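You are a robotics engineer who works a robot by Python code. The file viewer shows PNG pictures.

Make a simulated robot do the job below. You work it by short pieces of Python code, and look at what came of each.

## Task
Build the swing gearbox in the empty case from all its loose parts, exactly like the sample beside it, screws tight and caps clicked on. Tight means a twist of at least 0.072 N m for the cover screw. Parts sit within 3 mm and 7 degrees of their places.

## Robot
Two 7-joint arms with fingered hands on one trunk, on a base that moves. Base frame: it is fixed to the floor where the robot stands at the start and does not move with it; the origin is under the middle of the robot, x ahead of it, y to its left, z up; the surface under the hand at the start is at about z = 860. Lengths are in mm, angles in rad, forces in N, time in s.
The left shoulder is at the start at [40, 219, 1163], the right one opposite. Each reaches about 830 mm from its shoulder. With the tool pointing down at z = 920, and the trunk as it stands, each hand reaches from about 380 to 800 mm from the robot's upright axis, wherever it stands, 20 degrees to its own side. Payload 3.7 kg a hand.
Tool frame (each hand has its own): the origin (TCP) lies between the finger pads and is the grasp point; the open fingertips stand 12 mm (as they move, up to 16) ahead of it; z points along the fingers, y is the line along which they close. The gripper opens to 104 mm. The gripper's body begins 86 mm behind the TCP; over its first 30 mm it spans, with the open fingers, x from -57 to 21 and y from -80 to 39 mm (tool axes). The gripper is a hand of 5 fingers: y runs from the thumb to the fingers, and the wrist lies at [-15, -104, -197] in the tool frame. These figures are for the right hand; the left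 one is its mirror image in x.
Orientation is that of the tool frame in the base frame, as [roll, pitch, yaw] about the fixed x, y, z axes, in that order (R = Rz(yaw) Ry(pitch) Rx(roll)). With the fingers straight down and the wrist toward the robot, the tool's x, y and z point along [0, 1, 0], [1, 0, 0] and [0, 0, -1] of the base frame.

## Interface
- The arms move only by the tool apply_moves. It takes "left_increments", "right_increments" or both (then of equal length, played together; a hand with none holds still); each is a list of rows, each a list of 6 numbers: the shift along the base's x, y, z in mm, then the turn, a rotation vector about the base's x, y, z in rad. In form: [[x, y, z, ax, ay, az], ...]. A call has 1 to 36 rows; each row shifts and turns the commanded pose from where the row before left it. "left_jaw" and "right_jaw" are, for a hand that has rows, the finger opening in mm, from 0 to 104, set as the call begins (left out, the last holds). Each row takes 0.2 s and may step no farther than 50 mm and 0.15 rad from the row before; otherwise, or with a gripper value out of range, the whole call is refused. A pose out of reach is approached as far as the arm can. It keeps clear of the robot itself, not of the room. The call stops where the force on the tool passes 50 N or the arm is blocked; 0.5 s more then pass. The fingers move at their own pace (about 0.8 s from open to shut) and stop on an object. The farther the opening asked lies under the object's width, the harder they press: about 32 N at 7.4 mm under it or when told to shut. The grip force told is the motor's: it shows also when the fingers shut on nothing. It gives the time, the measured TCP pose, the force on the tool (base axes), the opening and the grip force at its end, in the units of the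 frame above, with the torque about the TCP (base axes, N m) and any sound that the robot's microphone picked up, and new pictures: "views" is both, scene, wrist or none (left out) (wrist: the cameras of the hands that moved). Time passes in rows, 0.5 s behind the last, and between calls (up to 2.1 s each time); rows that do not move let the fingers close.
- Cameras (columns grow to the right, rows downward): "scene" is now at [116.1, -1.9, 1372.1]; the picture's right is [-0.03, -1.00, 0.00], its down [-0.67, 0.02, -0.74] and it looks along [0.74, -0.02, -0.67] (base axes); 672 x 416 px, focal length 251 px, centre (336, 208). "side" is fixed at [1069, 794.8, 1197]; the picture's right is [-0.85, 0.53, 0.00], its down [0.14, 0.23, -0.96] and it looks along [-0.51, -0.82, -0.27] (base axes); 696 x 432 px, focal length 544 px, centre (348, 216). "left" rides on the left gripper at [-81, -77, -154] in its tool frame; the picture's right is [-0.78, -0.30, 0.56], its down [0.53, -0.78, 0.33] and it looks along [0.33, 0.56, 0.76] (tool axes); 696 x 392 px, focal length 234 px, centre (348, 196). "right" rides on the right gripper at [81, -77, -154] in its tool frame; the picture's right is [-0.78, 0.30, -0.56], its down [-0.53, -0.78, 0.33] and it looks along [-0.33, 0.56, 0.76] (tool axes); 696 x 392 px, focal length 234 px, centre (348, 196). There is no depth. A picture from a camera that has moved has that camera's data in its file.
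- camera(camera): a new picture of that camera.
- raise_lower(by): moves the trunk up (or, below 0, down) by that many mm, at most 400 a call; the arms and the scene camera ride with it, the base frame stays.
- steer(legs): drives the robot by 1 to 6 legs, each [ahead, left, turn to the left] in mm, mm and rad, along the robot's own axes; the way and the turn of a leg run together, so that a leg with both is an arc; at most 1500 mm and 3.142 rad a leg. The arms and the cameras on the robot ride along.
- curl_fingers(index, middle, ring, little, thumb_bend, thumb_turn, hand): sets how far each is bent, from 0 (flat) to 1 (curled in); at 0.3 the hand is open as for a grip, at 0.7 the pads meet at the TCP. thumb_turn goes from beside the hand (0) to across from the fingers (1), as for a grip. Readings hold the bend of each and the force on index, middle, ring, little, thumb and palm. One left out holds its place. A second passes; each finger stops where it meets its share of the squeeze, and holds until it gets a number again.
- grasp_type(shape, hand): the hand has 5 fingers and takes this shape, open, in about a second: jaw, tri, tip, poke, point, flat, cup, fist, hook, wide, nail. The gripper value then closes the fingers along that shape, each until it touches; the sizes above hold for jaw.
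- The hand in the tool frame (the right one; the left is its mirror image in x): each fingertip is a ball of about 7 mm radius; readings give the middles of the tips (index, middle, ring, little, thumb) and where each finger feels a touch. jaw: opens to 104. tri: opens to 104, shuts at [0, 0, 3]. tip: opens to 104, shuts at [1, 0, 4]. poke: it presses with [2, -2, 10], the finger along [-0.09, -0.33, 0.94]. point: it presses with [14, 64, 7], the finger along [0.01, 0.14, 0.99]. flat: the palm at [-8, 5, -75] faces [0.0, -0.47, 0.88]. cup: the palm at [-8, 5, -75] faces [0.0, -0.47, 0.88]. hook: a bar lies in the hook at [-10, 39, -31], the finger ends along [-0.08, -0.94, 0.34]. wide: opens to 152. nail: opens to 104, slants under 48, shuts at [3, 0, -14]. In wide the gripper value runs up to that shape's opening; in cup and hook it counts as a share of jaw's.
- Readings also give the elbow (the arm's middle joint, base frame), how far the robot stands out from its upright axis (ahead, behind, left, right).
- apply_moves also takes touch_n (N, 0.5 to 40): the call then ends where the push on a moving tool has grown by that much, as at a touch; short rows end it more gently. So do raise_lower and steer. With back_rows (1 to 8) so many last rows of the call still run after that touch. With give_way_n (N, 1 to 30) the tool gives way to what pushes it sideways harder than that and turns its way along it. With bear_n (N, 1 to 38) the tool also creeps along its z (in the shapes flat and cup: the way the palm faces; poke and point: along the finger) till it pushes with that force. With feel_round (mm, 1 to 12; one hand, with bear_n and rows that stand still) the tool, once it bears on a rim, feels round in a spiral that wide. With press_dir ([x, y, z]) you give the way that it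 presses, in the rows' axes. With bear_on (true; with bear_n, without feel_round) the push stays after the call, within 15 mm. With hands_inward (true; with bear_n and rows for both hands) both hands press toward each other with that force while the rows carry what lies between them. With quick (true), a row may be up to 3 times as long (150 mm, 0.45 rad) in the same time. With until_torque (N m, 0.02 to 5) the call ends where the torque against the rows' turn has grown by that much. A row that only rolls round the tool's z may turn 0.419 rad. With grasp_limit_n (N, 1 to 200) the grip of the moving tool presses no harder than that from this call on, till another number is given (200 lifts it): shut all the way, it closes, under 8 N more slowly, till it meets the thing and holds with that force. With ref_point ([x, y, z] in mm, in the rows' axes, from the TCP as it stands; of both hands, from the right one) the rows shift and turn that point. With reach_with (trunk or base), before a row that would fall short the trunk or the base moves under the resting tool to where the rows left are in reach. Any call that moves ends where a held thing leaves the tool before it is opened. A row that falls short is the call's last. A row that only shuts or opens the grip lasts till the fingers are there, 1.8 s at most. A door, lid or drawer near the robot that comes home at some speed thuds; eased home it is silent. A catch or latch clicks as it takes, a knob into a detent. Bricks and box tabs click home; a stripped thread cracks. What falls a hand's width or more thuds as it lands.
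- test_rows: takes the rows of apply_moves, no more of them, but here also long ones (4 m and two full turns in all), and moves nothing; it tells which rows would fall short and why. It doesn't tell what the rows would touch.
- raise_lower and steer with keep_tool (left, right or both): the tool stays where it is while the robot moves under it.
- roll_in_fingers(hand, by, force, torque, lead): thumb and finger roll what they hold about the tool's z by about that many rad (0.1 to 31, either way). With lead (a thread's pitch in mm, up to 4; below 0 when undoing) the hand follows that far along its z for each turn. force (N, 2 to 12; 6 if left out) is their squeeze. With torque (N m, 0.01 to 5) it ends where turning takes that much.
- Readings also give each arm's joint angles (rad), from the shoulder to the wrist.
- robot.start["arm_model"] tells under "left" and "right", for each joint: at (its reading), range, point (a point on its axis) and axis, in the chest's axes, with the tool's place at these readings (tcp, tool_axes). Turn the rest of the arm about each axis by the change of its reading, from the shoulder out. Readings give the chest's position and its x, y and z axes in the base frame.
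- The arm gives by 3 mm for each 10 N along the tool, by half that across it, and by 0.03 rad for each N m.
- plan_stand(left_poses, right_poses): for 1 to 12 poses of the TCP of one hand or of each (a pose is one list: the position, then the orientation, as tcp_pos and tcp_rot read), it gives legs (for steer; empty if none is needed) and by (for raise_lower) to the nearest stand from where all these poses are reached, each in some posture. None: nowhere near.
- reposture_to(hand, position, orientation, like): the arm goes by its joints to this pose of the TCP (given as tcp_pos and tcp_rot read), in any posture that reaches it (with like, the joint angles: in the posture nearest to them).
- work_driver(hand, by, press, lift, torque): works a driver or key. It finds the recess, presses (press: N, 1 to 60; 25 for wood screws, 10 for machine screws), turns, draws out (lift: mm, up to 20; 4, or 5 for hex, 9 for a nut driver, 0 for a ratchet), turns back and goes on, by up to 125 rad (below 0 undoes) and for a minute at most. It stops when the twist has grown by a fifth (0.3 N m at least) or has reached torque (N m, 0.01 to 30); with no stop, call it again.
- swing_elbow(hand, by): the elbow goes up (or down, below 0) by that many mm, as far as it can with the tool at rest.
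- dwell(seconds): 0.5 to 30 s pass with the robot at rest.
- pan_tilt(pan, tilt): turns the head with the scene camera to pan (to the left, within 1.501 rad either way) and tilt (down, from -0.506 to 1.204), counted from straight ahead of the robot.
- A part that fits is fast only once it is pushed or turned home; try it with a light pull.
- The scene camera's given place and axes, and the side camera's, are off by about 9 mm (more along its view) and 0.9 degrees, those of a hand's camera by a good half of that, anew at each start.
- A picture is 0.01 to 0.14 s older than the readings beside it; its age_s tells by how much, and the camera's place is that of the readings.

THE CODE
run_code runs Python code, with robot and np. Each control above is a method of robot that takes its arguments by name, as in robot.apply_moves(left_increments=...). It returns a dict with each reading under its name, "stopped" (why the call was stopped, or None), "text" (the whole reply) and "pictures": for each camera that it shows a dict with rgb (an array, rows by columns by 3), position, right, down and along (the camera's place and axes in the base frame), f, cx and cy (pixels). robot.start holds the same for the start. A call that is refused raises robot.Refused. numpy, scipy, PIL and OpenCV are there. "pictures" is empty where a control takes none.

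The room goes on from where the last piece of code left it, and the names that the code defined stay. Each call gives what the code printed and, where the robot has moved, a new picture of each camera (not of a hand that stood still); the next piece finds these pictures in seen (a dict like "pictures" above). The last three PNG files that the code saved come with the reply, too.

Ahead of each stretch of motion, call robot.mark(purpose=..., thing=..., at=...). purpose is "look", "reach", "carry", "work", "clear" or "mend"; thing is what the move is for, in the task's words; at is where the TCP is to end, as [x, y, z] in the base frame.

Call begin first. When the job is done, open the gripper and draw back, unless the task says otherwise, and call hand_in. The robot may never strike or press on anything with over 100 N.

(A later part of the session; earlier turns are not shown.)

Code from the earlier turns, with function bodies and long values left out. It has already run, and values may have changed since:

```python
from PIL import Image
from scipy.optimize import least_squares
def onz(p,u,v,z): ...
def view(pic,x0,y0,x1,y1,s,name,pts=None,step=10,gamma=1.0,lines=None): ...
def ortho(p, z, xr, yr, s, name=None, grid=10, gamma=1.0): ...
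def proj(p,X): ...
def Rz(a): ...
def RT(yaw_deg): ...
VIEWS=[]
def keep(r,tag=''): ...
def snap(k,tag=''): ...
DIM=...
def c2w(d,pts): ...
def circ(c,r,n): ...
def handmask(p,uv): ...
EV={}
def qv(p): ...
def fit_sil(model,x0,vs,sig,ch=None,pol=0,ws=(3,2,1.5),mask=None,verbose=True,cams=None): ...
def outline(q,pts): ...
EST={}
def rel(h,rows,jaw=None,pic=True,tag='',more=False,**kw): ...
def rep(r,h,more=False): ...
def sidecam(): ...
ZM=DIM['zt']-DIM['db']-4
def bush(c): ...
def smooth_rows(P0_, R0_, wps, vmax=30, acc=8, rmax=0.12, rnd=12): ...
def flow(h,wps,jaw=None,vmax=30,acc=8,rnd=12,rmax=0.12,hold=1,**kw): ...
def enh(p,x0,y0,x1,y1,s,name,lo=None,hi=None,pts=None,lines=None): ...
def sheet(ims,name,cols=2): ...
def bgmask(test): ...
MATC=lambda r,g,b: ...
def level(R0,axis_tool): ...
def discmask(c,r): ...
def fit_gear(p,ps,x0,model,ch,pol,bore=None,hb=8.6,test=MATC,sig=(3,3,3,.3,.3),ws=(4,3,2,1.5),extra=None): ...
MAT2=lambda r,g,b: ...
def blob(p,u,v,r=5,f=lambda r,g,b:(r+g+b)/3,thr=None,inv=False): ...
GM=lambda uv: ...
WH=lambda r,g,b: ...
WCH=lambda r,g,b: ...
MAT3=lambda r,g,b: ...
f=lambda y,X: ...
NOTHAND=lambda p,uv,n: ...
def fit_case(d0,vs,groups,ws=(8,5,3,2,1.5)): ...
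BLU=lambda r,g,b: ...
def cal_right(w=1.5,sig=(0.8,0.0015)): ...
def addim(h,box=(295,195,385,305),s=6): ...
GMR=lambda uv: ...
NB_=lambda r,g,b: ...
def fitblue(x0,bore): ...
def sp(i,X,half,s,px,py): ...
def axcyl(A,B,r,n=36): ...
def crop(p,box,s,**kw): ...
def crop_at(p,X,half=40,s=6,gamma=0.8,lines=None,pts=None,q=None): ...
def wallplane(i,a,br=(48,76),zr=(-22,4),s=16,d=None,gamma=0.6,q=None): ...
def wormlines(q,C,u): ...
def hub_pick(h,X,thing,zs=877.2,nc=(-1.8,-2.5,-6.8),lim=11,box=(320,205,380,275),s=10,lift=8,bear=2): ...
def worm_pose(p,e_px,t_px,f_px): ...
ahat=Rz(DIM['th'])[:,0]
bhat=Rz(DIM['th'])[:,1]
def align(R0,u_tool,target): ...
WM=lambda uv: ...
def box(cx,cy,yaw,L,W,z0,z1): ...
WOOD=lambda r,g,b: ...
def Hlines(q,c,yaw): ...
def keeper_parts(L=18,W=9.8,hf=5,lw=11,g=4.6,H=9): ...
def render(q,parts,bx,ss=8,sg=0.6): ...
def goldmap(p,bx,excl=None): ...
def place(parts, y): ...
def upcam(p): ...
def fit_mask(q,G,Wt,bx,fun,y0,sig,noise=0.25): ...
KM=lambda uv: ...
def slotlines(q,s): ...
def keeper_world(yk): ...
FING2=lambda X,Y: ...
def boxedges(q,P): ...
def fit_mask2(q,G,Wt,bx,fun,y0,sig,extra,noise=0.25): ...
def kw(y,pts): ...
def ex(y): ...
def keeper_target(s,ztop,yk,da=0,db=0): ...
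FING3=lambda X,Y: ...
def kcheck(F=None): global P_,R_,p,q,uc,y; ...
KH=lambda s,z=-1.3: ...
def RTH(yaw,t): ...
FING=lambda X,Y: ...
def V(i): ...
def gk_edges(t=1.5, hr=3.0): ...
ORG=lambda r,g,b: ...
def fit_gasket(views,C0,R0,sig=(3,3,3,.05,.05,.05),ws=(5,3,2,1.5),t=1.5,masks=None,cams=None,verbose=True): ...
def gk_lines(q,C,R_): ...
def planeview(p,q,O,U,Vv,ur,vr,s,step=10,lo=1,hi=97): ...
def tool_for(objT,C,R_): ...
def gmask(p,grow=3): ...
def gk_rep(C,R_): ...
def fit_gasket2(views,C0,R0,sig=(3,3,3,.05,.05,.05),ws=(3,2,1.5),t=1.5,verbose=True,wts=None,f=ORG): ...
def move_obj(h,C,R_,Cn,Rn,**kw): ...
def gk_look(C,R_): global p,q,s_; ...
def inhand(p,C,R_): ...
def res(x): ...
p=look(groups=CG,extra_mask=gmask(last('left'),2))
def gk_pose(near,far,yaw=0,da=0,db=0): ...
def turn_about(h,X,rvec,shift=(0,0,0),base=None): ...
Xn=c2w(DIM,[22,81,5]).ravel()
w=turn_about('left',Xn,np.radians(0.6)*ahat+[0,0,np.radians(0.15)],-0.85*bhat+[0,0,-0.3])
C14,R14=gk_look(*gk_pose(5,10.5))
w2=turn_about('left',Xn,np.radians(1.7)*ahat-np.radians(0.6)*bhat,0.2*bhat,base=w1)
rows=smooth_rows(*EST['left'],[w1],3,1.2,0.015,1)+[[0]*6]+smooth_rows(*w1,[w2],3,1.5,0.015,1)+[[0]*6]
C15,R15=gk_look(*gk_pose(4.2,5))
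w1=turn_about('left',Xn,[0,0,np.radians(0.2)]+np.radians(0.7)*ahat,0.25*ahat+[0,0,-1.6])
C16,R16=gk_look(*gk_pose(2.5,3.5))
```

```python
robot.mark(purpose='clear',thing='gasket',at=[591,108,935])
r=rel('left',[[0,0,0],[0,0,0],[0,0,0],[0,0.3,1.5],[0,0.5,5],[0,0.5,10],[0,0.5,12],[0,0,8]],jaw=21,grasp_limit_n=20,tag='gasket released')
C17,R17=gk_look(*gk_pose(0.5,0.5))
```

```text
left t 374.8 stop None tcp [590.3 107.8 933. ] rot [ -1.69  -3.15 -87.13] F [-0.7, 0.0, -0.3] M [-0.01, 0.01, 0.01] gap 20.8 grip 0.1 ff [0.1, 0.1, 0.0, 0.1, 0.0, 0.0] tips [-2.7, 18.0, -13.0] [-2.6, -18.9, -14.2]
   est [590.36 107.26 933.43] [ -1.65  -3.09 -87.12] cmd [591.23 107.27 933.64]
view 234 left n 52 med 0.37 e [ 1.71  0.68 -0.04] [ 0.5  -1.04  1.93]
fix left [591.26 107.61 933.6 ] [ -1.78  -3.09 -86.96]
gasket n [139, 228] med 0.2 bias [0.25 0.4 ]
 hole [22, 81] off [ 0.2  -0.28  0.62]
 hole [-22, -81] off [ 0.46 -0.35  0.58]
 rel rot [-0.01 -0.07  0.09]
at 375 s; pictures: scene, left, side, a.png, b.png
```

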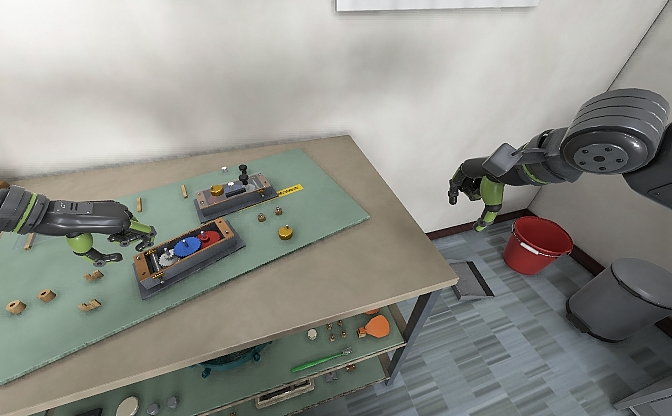

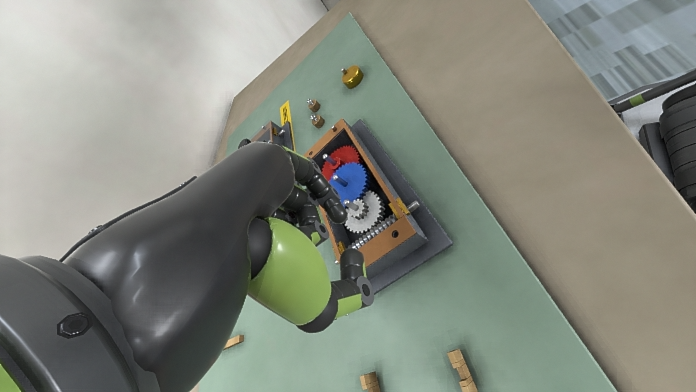

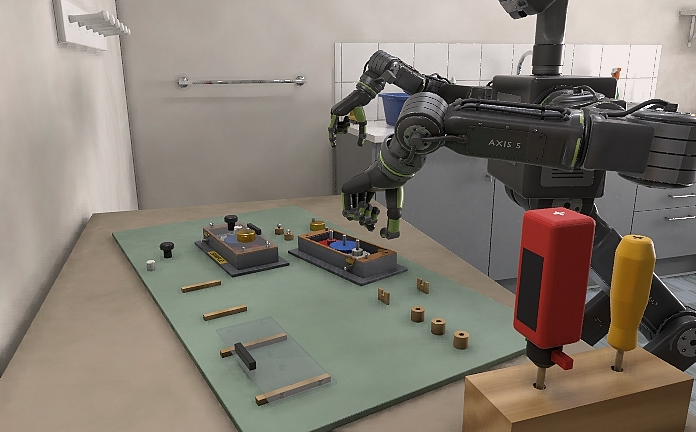

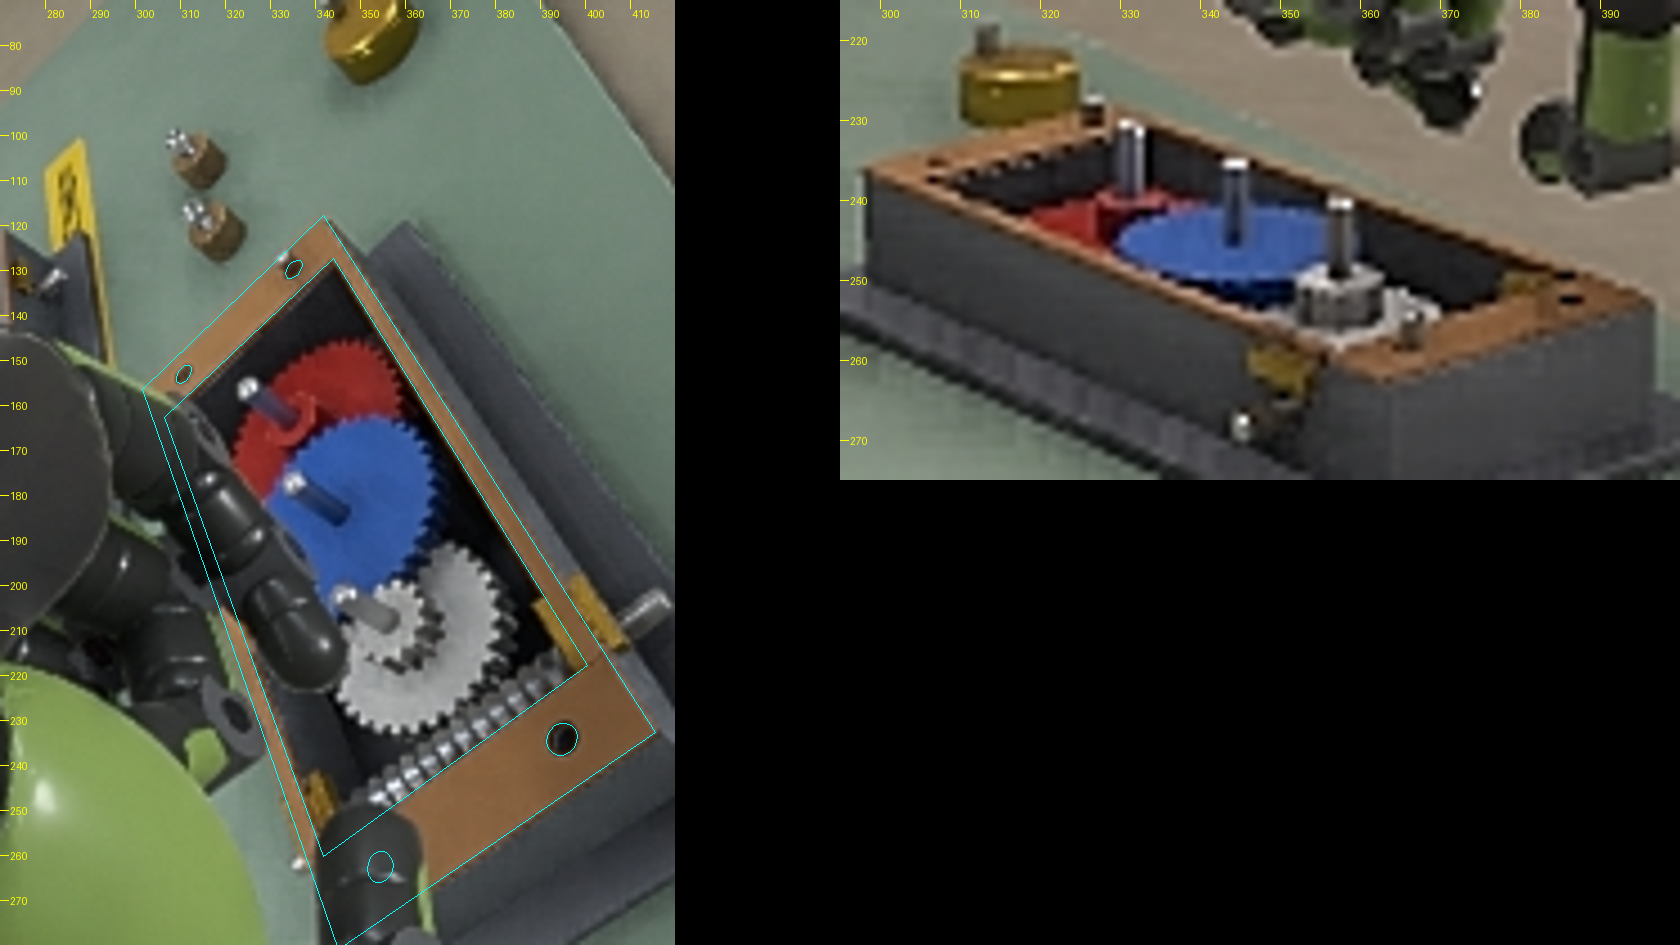

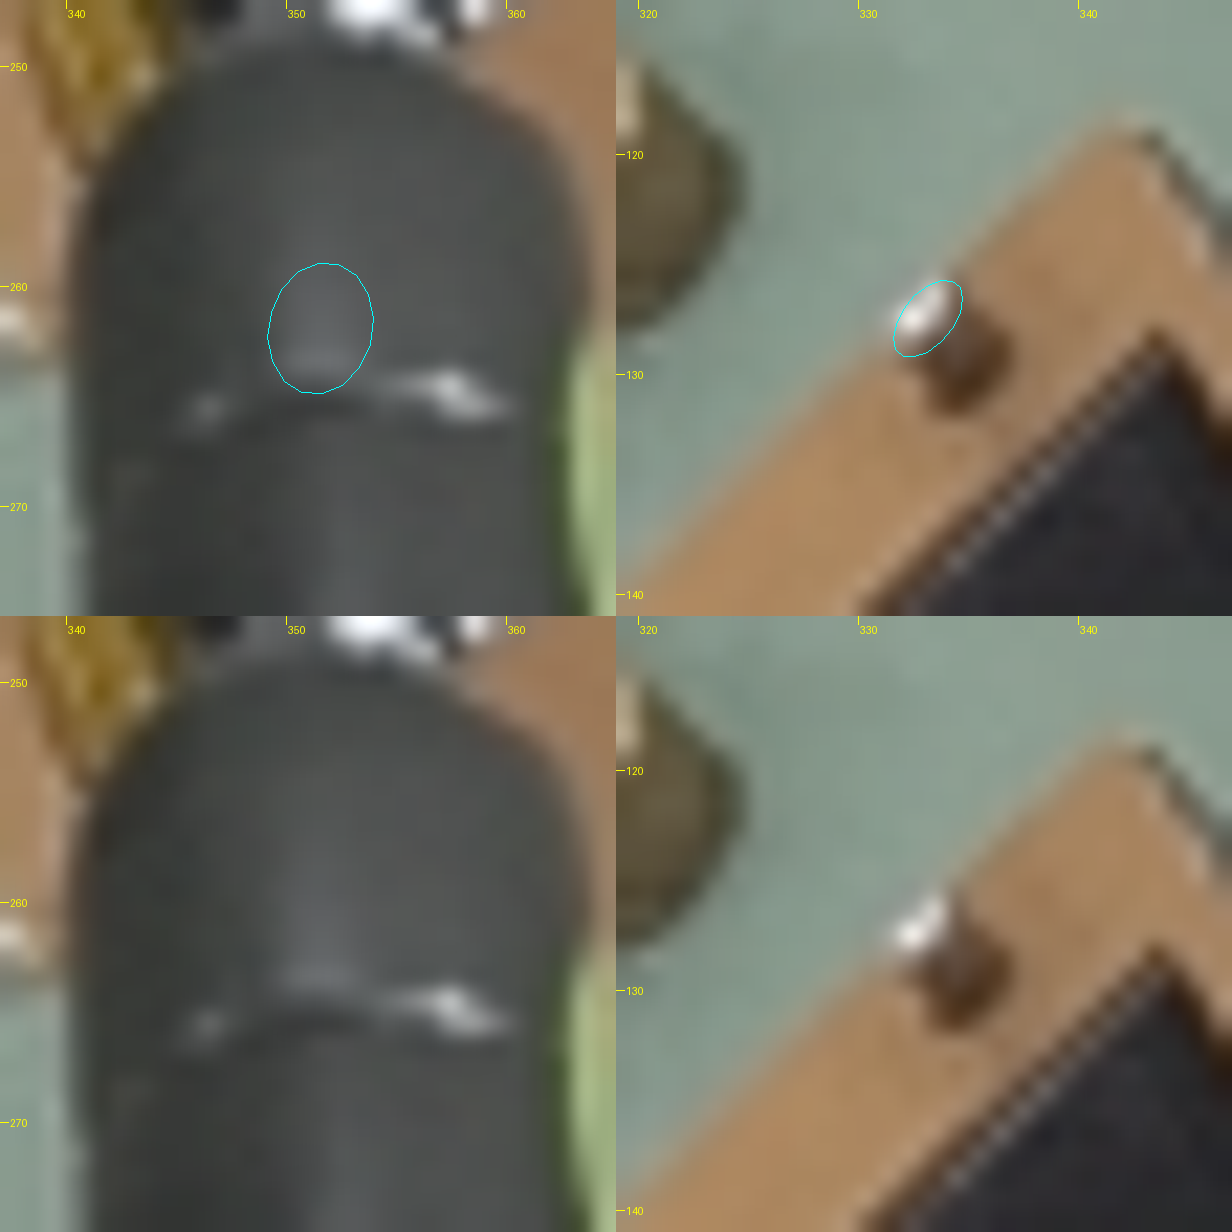

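```python
def best_views(X,n=12,minel=15):
    c=[]
    for p_ in VIEWS:
        try: q=sidecam() if p_['cam']=='side' else qv(p_)
        except Exception: q=p_
        d=X-q['position']; z=d@q['along']
        if z<=0: continue
        uv=proj(q,X); u,v=uv[0]; H,W=p_['rgb'].shape[:2]; el=np.degrees(np.arcsin(-d[2]/np.linalg.norm(d)))
        if 10<u<W-10 and 10<v<H-10 and el>minel and not handmask(p_,uv)[0]: c.append((round(float(np.linalg.norm(d)/p_['f']),2),p_['id'],p_['cam'],round(u),round(v),round(el)))
    seen_=set(); out=[]
    for x in sorted(c):
        k=(x[2],x[3]//8,x[4]//8)
        if k in seen_: continue
        seen_.add(k); out.append(x)
    return out[:n]
print(best_views(np.array([850,260,880.]),20))
s_=snap('side'); enh(s_,205,300,345,415,9,'a.png',1,99) if False else view(s_,205,300,345,415,9,'a.png')
ims=[ortho(qv(VIEWS[i]) if VIEWS[i]['cam']!='side' else {**sidecam(),'rgb':VIEWS[i]['rgb']},880,(780,920),(150,370),3.5) for i in (124,127,179,s_['id'])]
sheet(ims,'b.png',2)
```

```text
[(0.93, 125, 'left', 432, 58, 39), (0.95, 127, 'left', 433, 64, 40), (1.2, 1, 'side', 267, 352, 29), (1.4, 92, 'left', 341, 67, 29), (1.4, 100, 'left', 366, 42, 29), (1.42, 81, 'left', 315, 91, 29), (1.42, 91, 'left', 346, 77, 32), (1.43, 99, 'left', 372, 53, 32), (1.45, 80, 'left', 321, 101, 31), (1.54, 181, 'left', 147, 109, 32), (1.54, 182, 'left', 141, 107, 32), (1.56, 179, 'left', 159, 114, 31), (1.59, 184, 'left', 179, 105, 29), (1.6, 183, 'left', 184, 109, 30), (1.64, 185, 'left', 197, 116, 32), (1.65, 28, 'left', 287, 50, 20), (1.65, 29, 'left', 288, 50, 19), (1.67, 26, 'left', 298, 57, 22), (1.71, 12, 'left', 303, 68, 24), (1.71, 14, 'left', 304, 66, 24)]
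at 375 s; pictures: a.png, b.png
```

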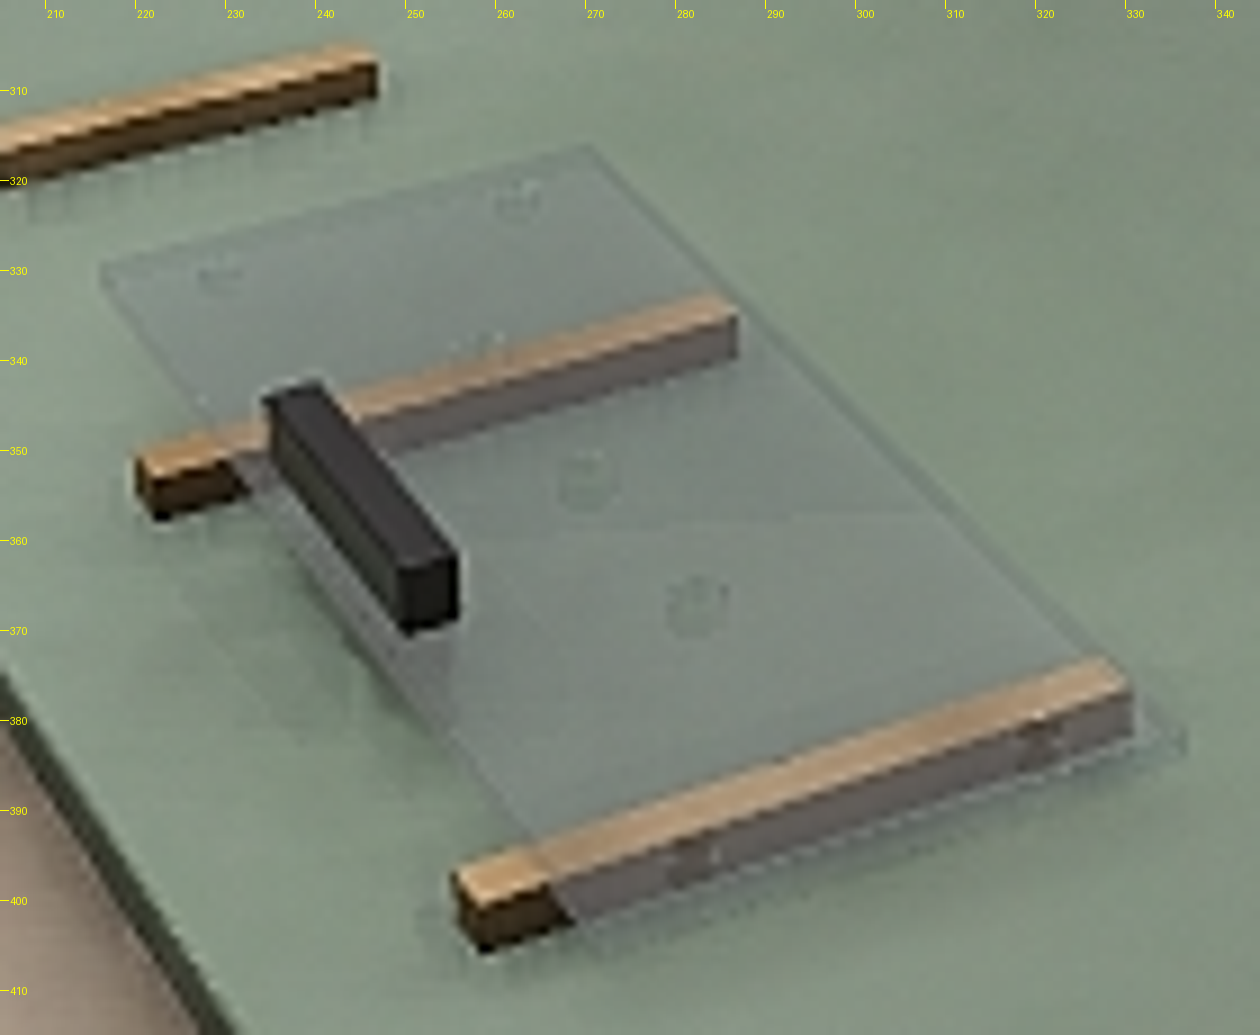

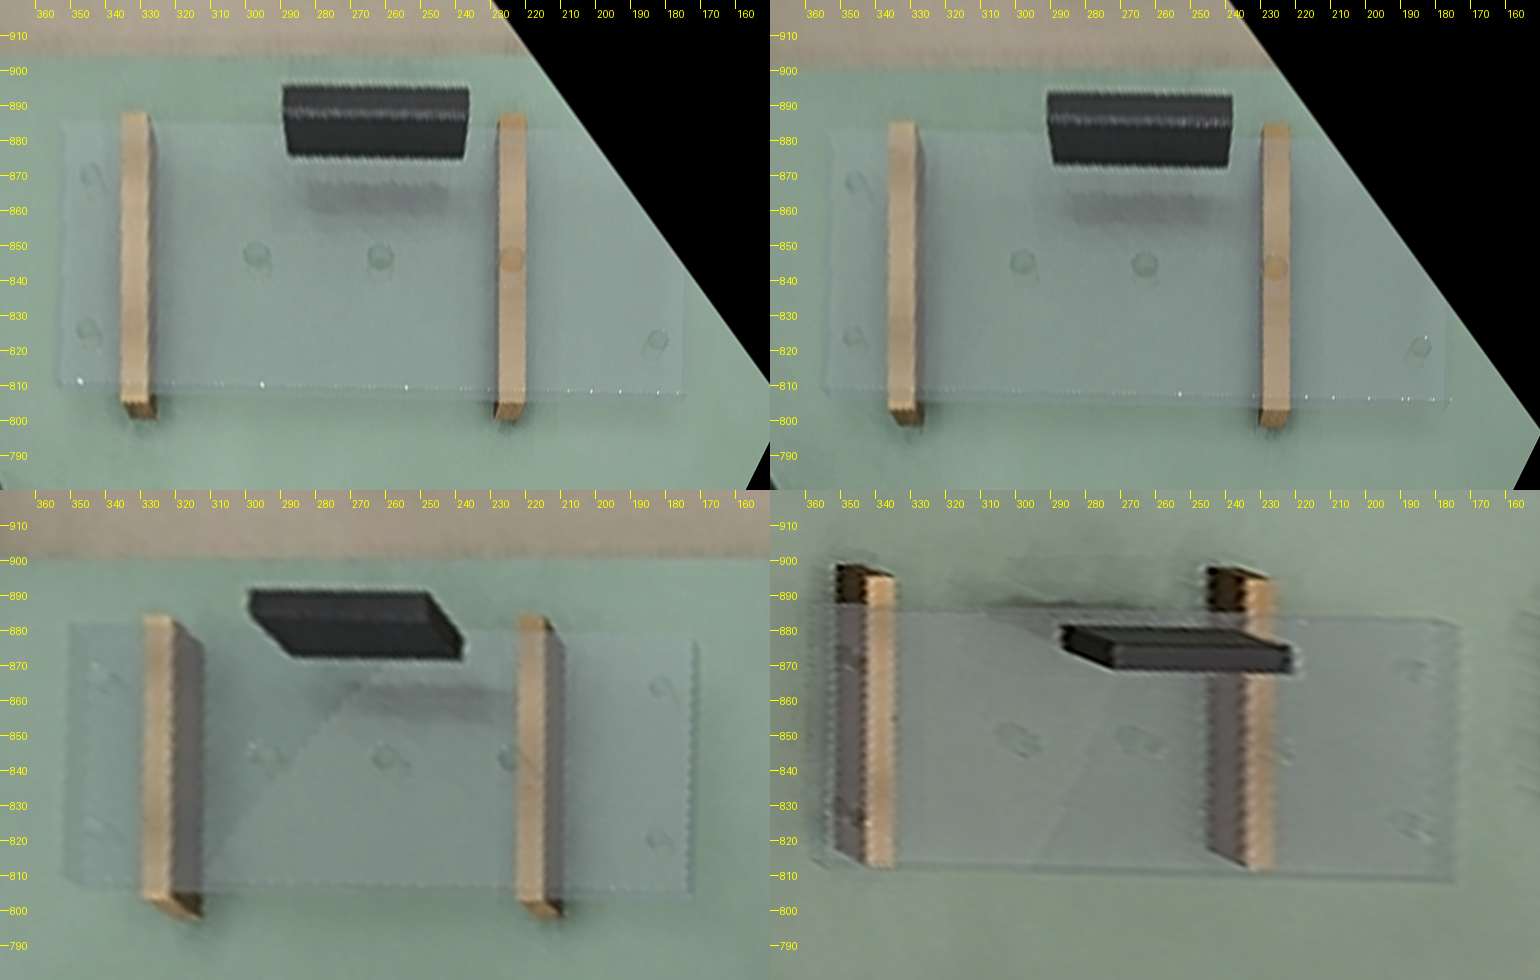

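```python
print([ (i,EV.get(i)) for i in (124,125,127,179,181,92,81)])
vs=[VIEWS[i] for i in (124,127,179,181,92,81)]+[s_]; cams=[qv(v) for v in vs[:-1]]+[sidecam()]
hm=lambda x:box(x[0],x[1],x[2],x[3],x[4],x[5],x[6])
for v,c in zip(vs,cams):
    pass
xh=fit_sil(hm,[877,264,np.pi/2,50,7,881.4,891],vs,[5,5,.1,3,3,3,3],cams=cams,ws=(4,3,2,1.5),pol=1)
sheet([crop_at(v,np.array([877,264,886.]),36,6,q=c,lines=outline(c,hm(xh)) if False else None,pts=proj(c,hm(xh))) for v,c in zip(vs,cams)],'a.png',4)
```

```text
[(124, array([0., 0., 0., 0., 0., 0.])), (125, None), (127, array([0., 0., 0., 0., 0., 0.])), (179, array([ 0.55,  0.29, -1.53,  0.  ,  0.  , -0.  ])), (181, array([ 1.41, -0.05, -0.22,  0.  ,  0.  , -0.  ])), (92, array([ 0.04,  0.72, -0.29,  0.  , -0.  ,  0.  ])), (81, array([0.35, 0.67, 0.1 , 0.  , 0.  , 0.  ]))]
[876.9  263.61   1.56  48.86   6.83 879.36 888.64] n 479 med px 0.42
at 375 s; pictures: a.png
```

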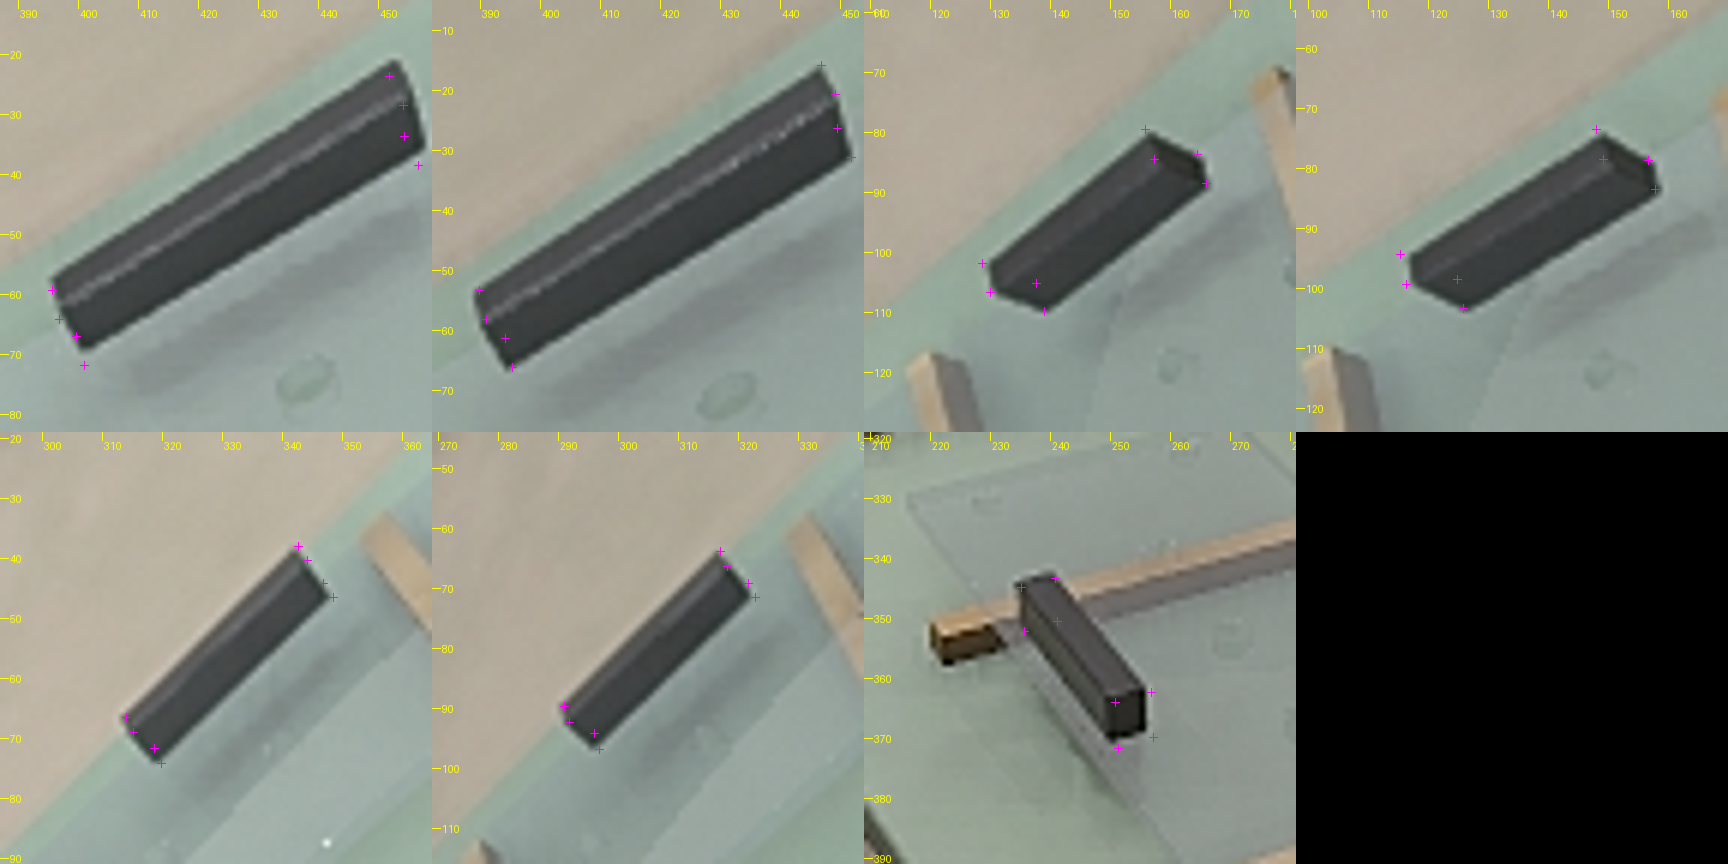

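```python
Pc=np.array([846.5,264,925.]); Rc=RT(-0.7)
wps=[(np.array([640,135,945.]),RT(-70)),(Pc+[-30,-18,12],RT(-8)),(Pc,Rc)]
rows=smooth_rows(*EST['left'],wps,36,9,0.14,25); print(len(rows),robot.test_rows(left_increments=rows+[[0,0,-45,0,0,0]])['text'])
```

```text
14 every row is in reach
left fingertips at the last pose, as now bent (base frame): [[864.0, 262.0, 892.0], [843.0, 274.0, 927.0], [841.0, 291.0, 936.0], [839.0, 303.0, 942.0], [827.0, 264.0, 895.0]]
at 375 s; pictures: scene, side
```

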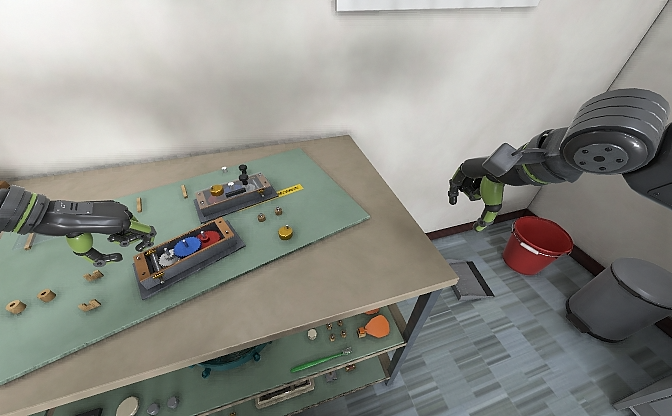

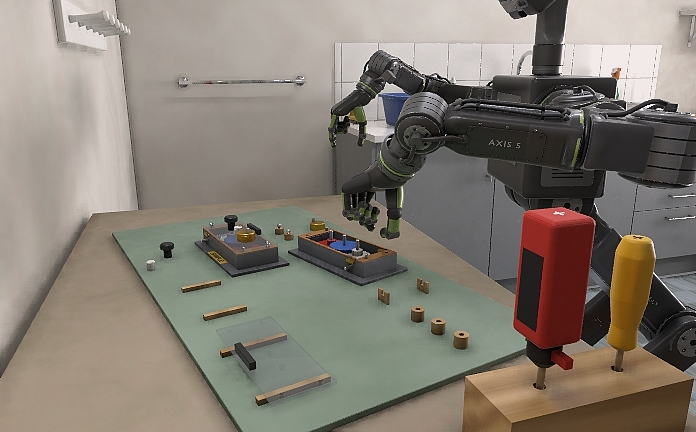

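```python
robot.mark(purpose='reach',thing='cover',at=[846,264,883])
r=flow('left',wps,jaw=100,vmax=36,acc=9,rmax=0.14,rnd=25,hold=0,pic=False,tag='cover hover')
r=robot.grasp_type(shape='tri',hand='left'); keep(r); rep(r,'left',True)
p=snap('left'); PV0=p; s_=snap('side')
view(p,200,100,560,392,3.5,'a.png'); view(s_,200,240,360,415,6,'b.png')
```

```text
rows 14
left t 378.1 stop None tcp [845.8 266.5 925.1] rot [ 0.23  0.49 -1.19] F [-0.1, -0.6, -0.2] M [0.01, 0.01, -0.01] gap 90.4 grip 0.0 ff [0.0, 0.1, 0.0, 0.0, 0.1, 0.1] tips [0.3, 56.0, 2.8] [0.2, -56.6, 1.8]
   est [846.15 265.25 925.05] [ 0.12  0.24 -0.95] cmd [846.5 264.  925. ]
left t 379.1 stop None tcp [845.6 266.7 925.1] rot [ 0.23  0.49 -1.31] F [-0.9, 0.0, 0.0] M [0.01, -0.03, 0.0] gap 95.0 grip 0.0 ff [0.1, 0.0, 0.0, 0.0, 0.0, 0.1] tips [-9.3, 59.0, 2.9] [0.0, -58.8, 1.9]
  tips [[-9.3, 59.0, 2.9], [8.9, 52.4, 4.9], [25.0, -5.7, -56.4], [36.7, -8.0, -62.0], [0.0, -58.8, 1.9]] q [1.51, 1.187, -1.379, 0.977, 1.283, -1.058, 0.319]
at 380 s; pictures: scene, left, side, a.png, b.png
```

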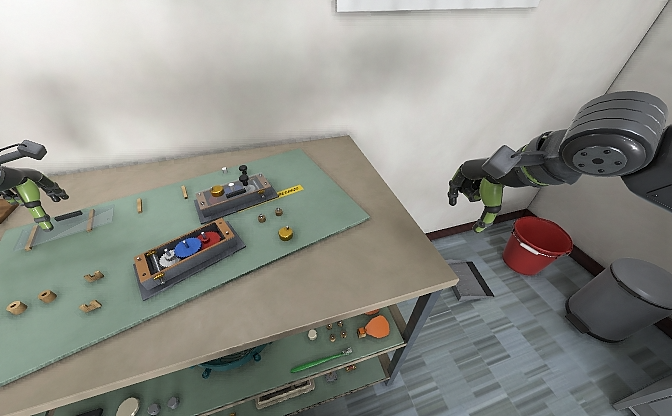

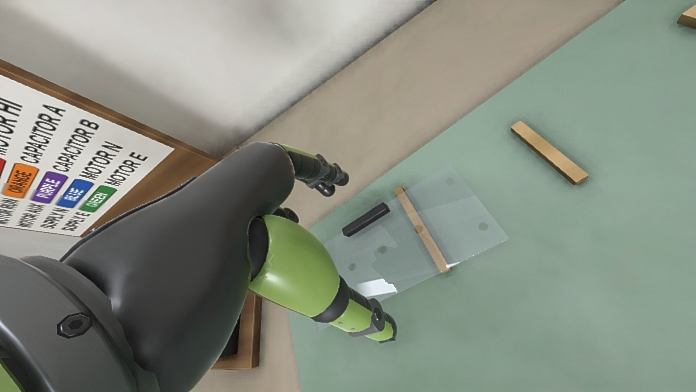

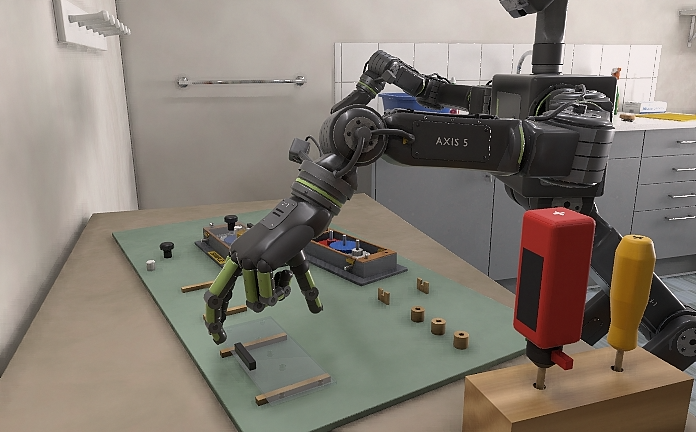

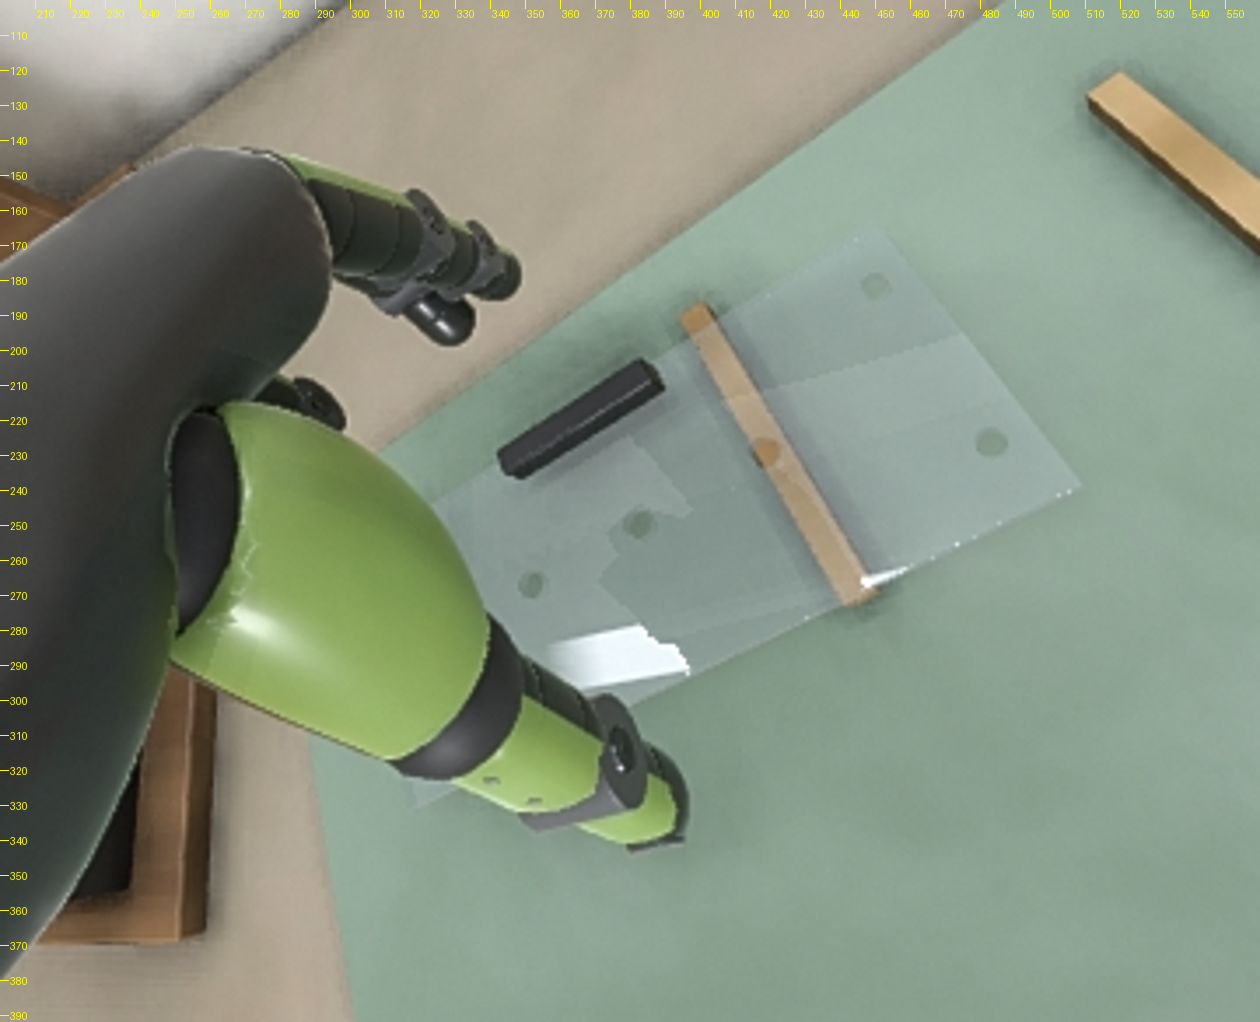

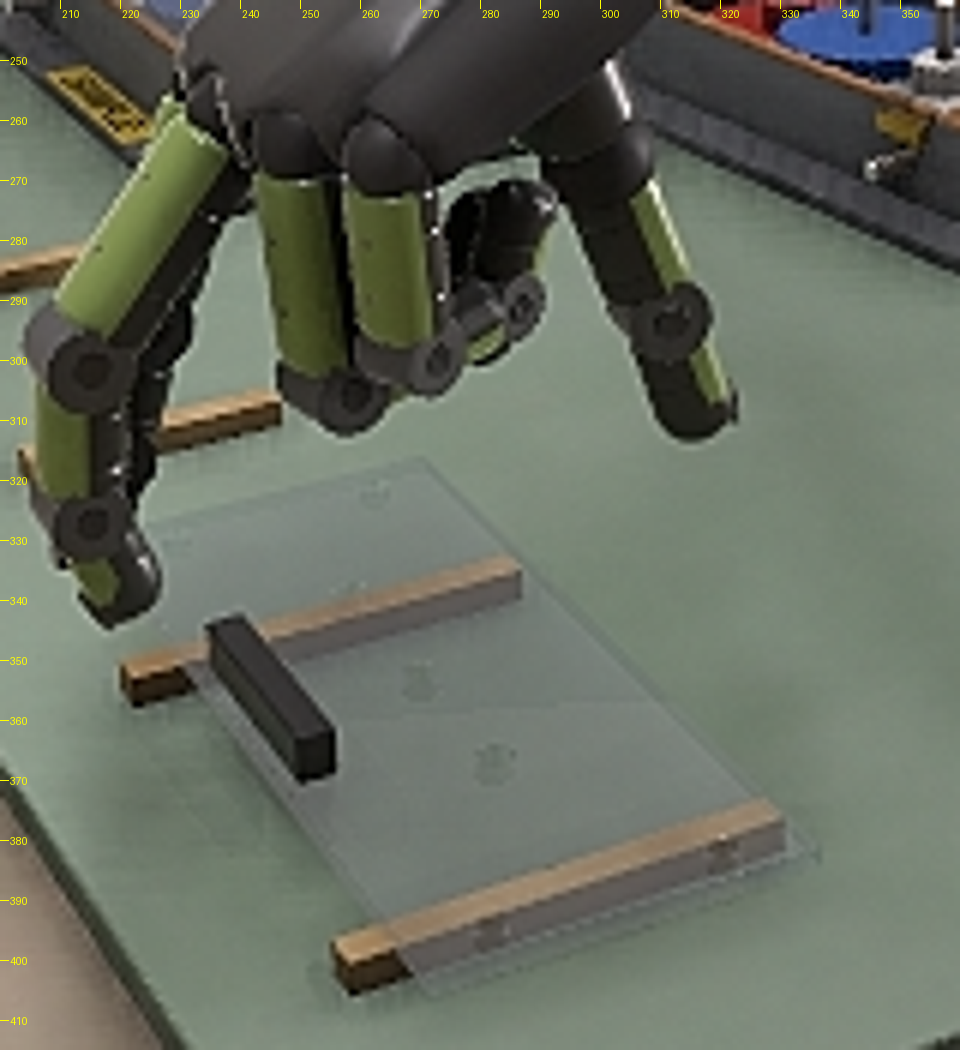

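```python
q=qv(PV0); qs0=sidecam()
H=[(351.5,266.7),(382.2,249.5),(418.7,229),(450,181.7),(483,226)]
BLUm=lambda r,g,b:b
Hb=[blob(PV0,u,v,r=7,f=BLUm,inv=True,thr=0.5) for u,v in H]; print(np.round(Hb,2))
enh(PV0,320,150,520,320,7,'a.png',lo=110,hi=200,pts=np.array(Hb))
for z in (879,880,881): print(z,[onz(q,u,v,z)[:2].round(1).tolist() for u,v in Hb])
o=ortho(q,880,(800,895),(165,330),8); a_=np.asarray(o).astype(float); Image.fromarray(np.clip((a_-110)/80*255,0,255).astype(np.uint8)).save('b.png')
```

```text
[[352.06 266.76]
 [382.64 249.94]
 [418.69 229.47]
 [450.18 182.16]
 [483.31 226.48]]
879 [[846.8, 296.6], [845.6, 261.5], [844.9, 224.5], [865.9, 182.1], [822.1, 182.7]]
880 [[846.4, 296.0], [845.3, 261.1], [844.5, 224.3], [865.5, 182.1], [821.9, 182.7]]
881 [[846.1, 295.5], [844.9, 260.8], [844.2, 224.1], [865.0, 182.2], [821.6, 182.8]]
at 380 s; pictures: a.png, b.png
```

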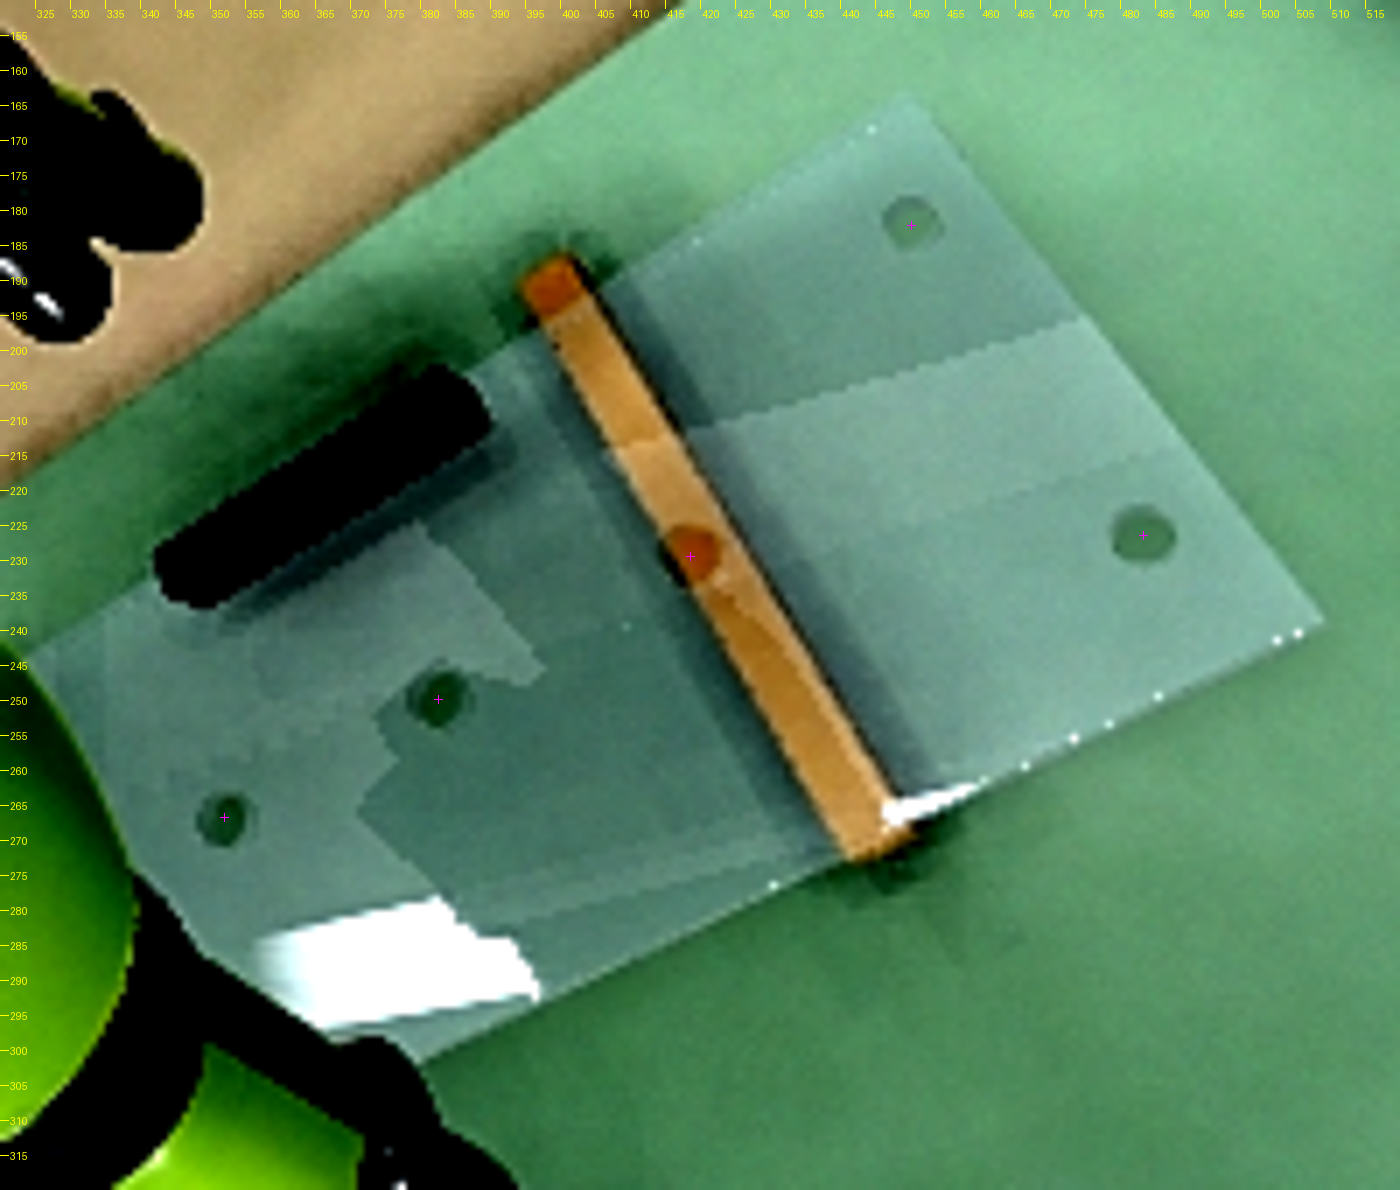

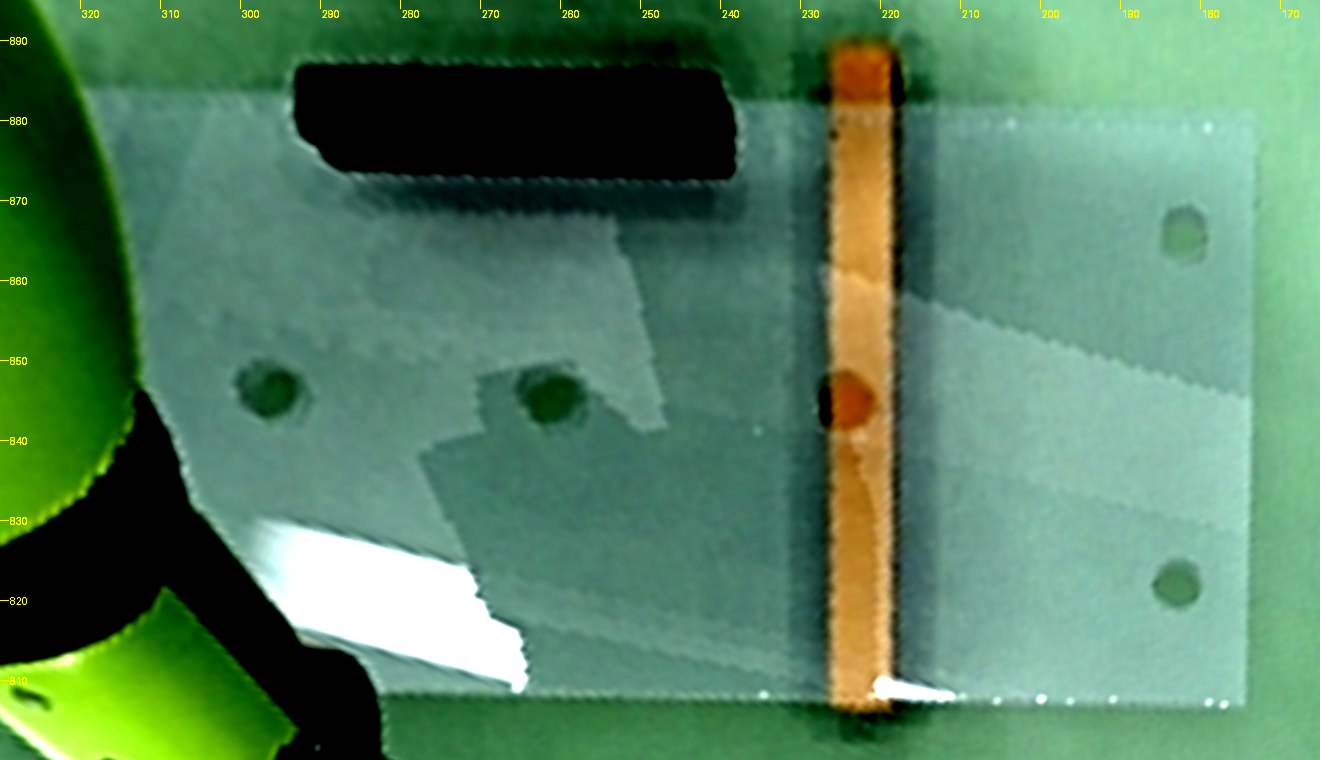

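```python
CH=np.array([[0,33,-1.5],[0,-2,-1.5],[0,-39.1,-1.5],[22,-81,-1.5],[-22,-81,-1.5]])
def res(x):
    R_=Rz(x[3]); return (proj(q,CH@R_.T+x[:3])-np.array(Hb)).ravel()
o=least_squares(res,[845,263,881,-0.02]); print(o.x[:3],np.degrees(o.x[3]),o.fun.round(2)); KC=o.x[:3].copy(); KR=Rz(o.x[3])
xs=fit_sil(lambda x:box(x[0],x[1],x[2],x[3],x[4],ZM,x[5]),[848,117,0,68,8,877.5],[PV0,s_],[5,5,.05,5,2,2],cams=[q,qs0],ch=WOOD,ws=(5,3,2,1.5),pol=-1)
xh=fit_sil(hm,[876,263.6,np.pi/2-0.02,50,7,880.5,890],[PV0,s_],[5,5,.1,3,3,3,3],cams=[q,qs0],ws=(3,2,1.5),pol=1)
print('handle in cover',(np.array([xh[0],xh[1],xh[5]])-KC)@KR, np.degrees(xh[2])-90)
def cov_lines(q,C,R_,t=3):
    L=[np.array([[37,90,z],[37,-90,z],[-37,-90,z],[-37,90,z],[37,90,z]],float) for z in (0,-t)]
    for c,r_ in [((0,33),3.5),((0,-2),3.5),((0,-39.1),3.5),((22,81),3),((22,-81),3),((-22,81),3),((-22,-81),3)]:
        c_=circ([c[0],c[1],-t/2],r_,16)[0]; L.append(np.vstack([c_,c_[:1]]))
    return [proj(q,l@R_.T+C) for l in L]
enh(PV0,300,150,520,340,6,'a.png',lo=110,hi=200,lines=cov_lines(q,KC,KR),pts=proj(q,hm(xh)))
enh(s_,205,300,345,415,9,'b.png',lo=80,hi=170,lines=cov_lines(qs0,KC,KR),pts=proj(qs0,hm(xh)))
```

```text
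[845.74 263.41 880.74] -1.2544542426571745 [ 0.11  0.23 -0.06 -0.15  0.09 -0.15  0.05 -0.22 -0.16  0.26]
[849.66 117.56  -0.03  60.32   8.06 875.86] n 188 med px 0.37
[877.25 263.02   1.55  49.41   6.88 880.18 888.99] n 139 med px 0.16
handle in cover [31.51  0.3  -0.55] -1.1384527289756505
at 380 s; pictures: a.png, b.png
```

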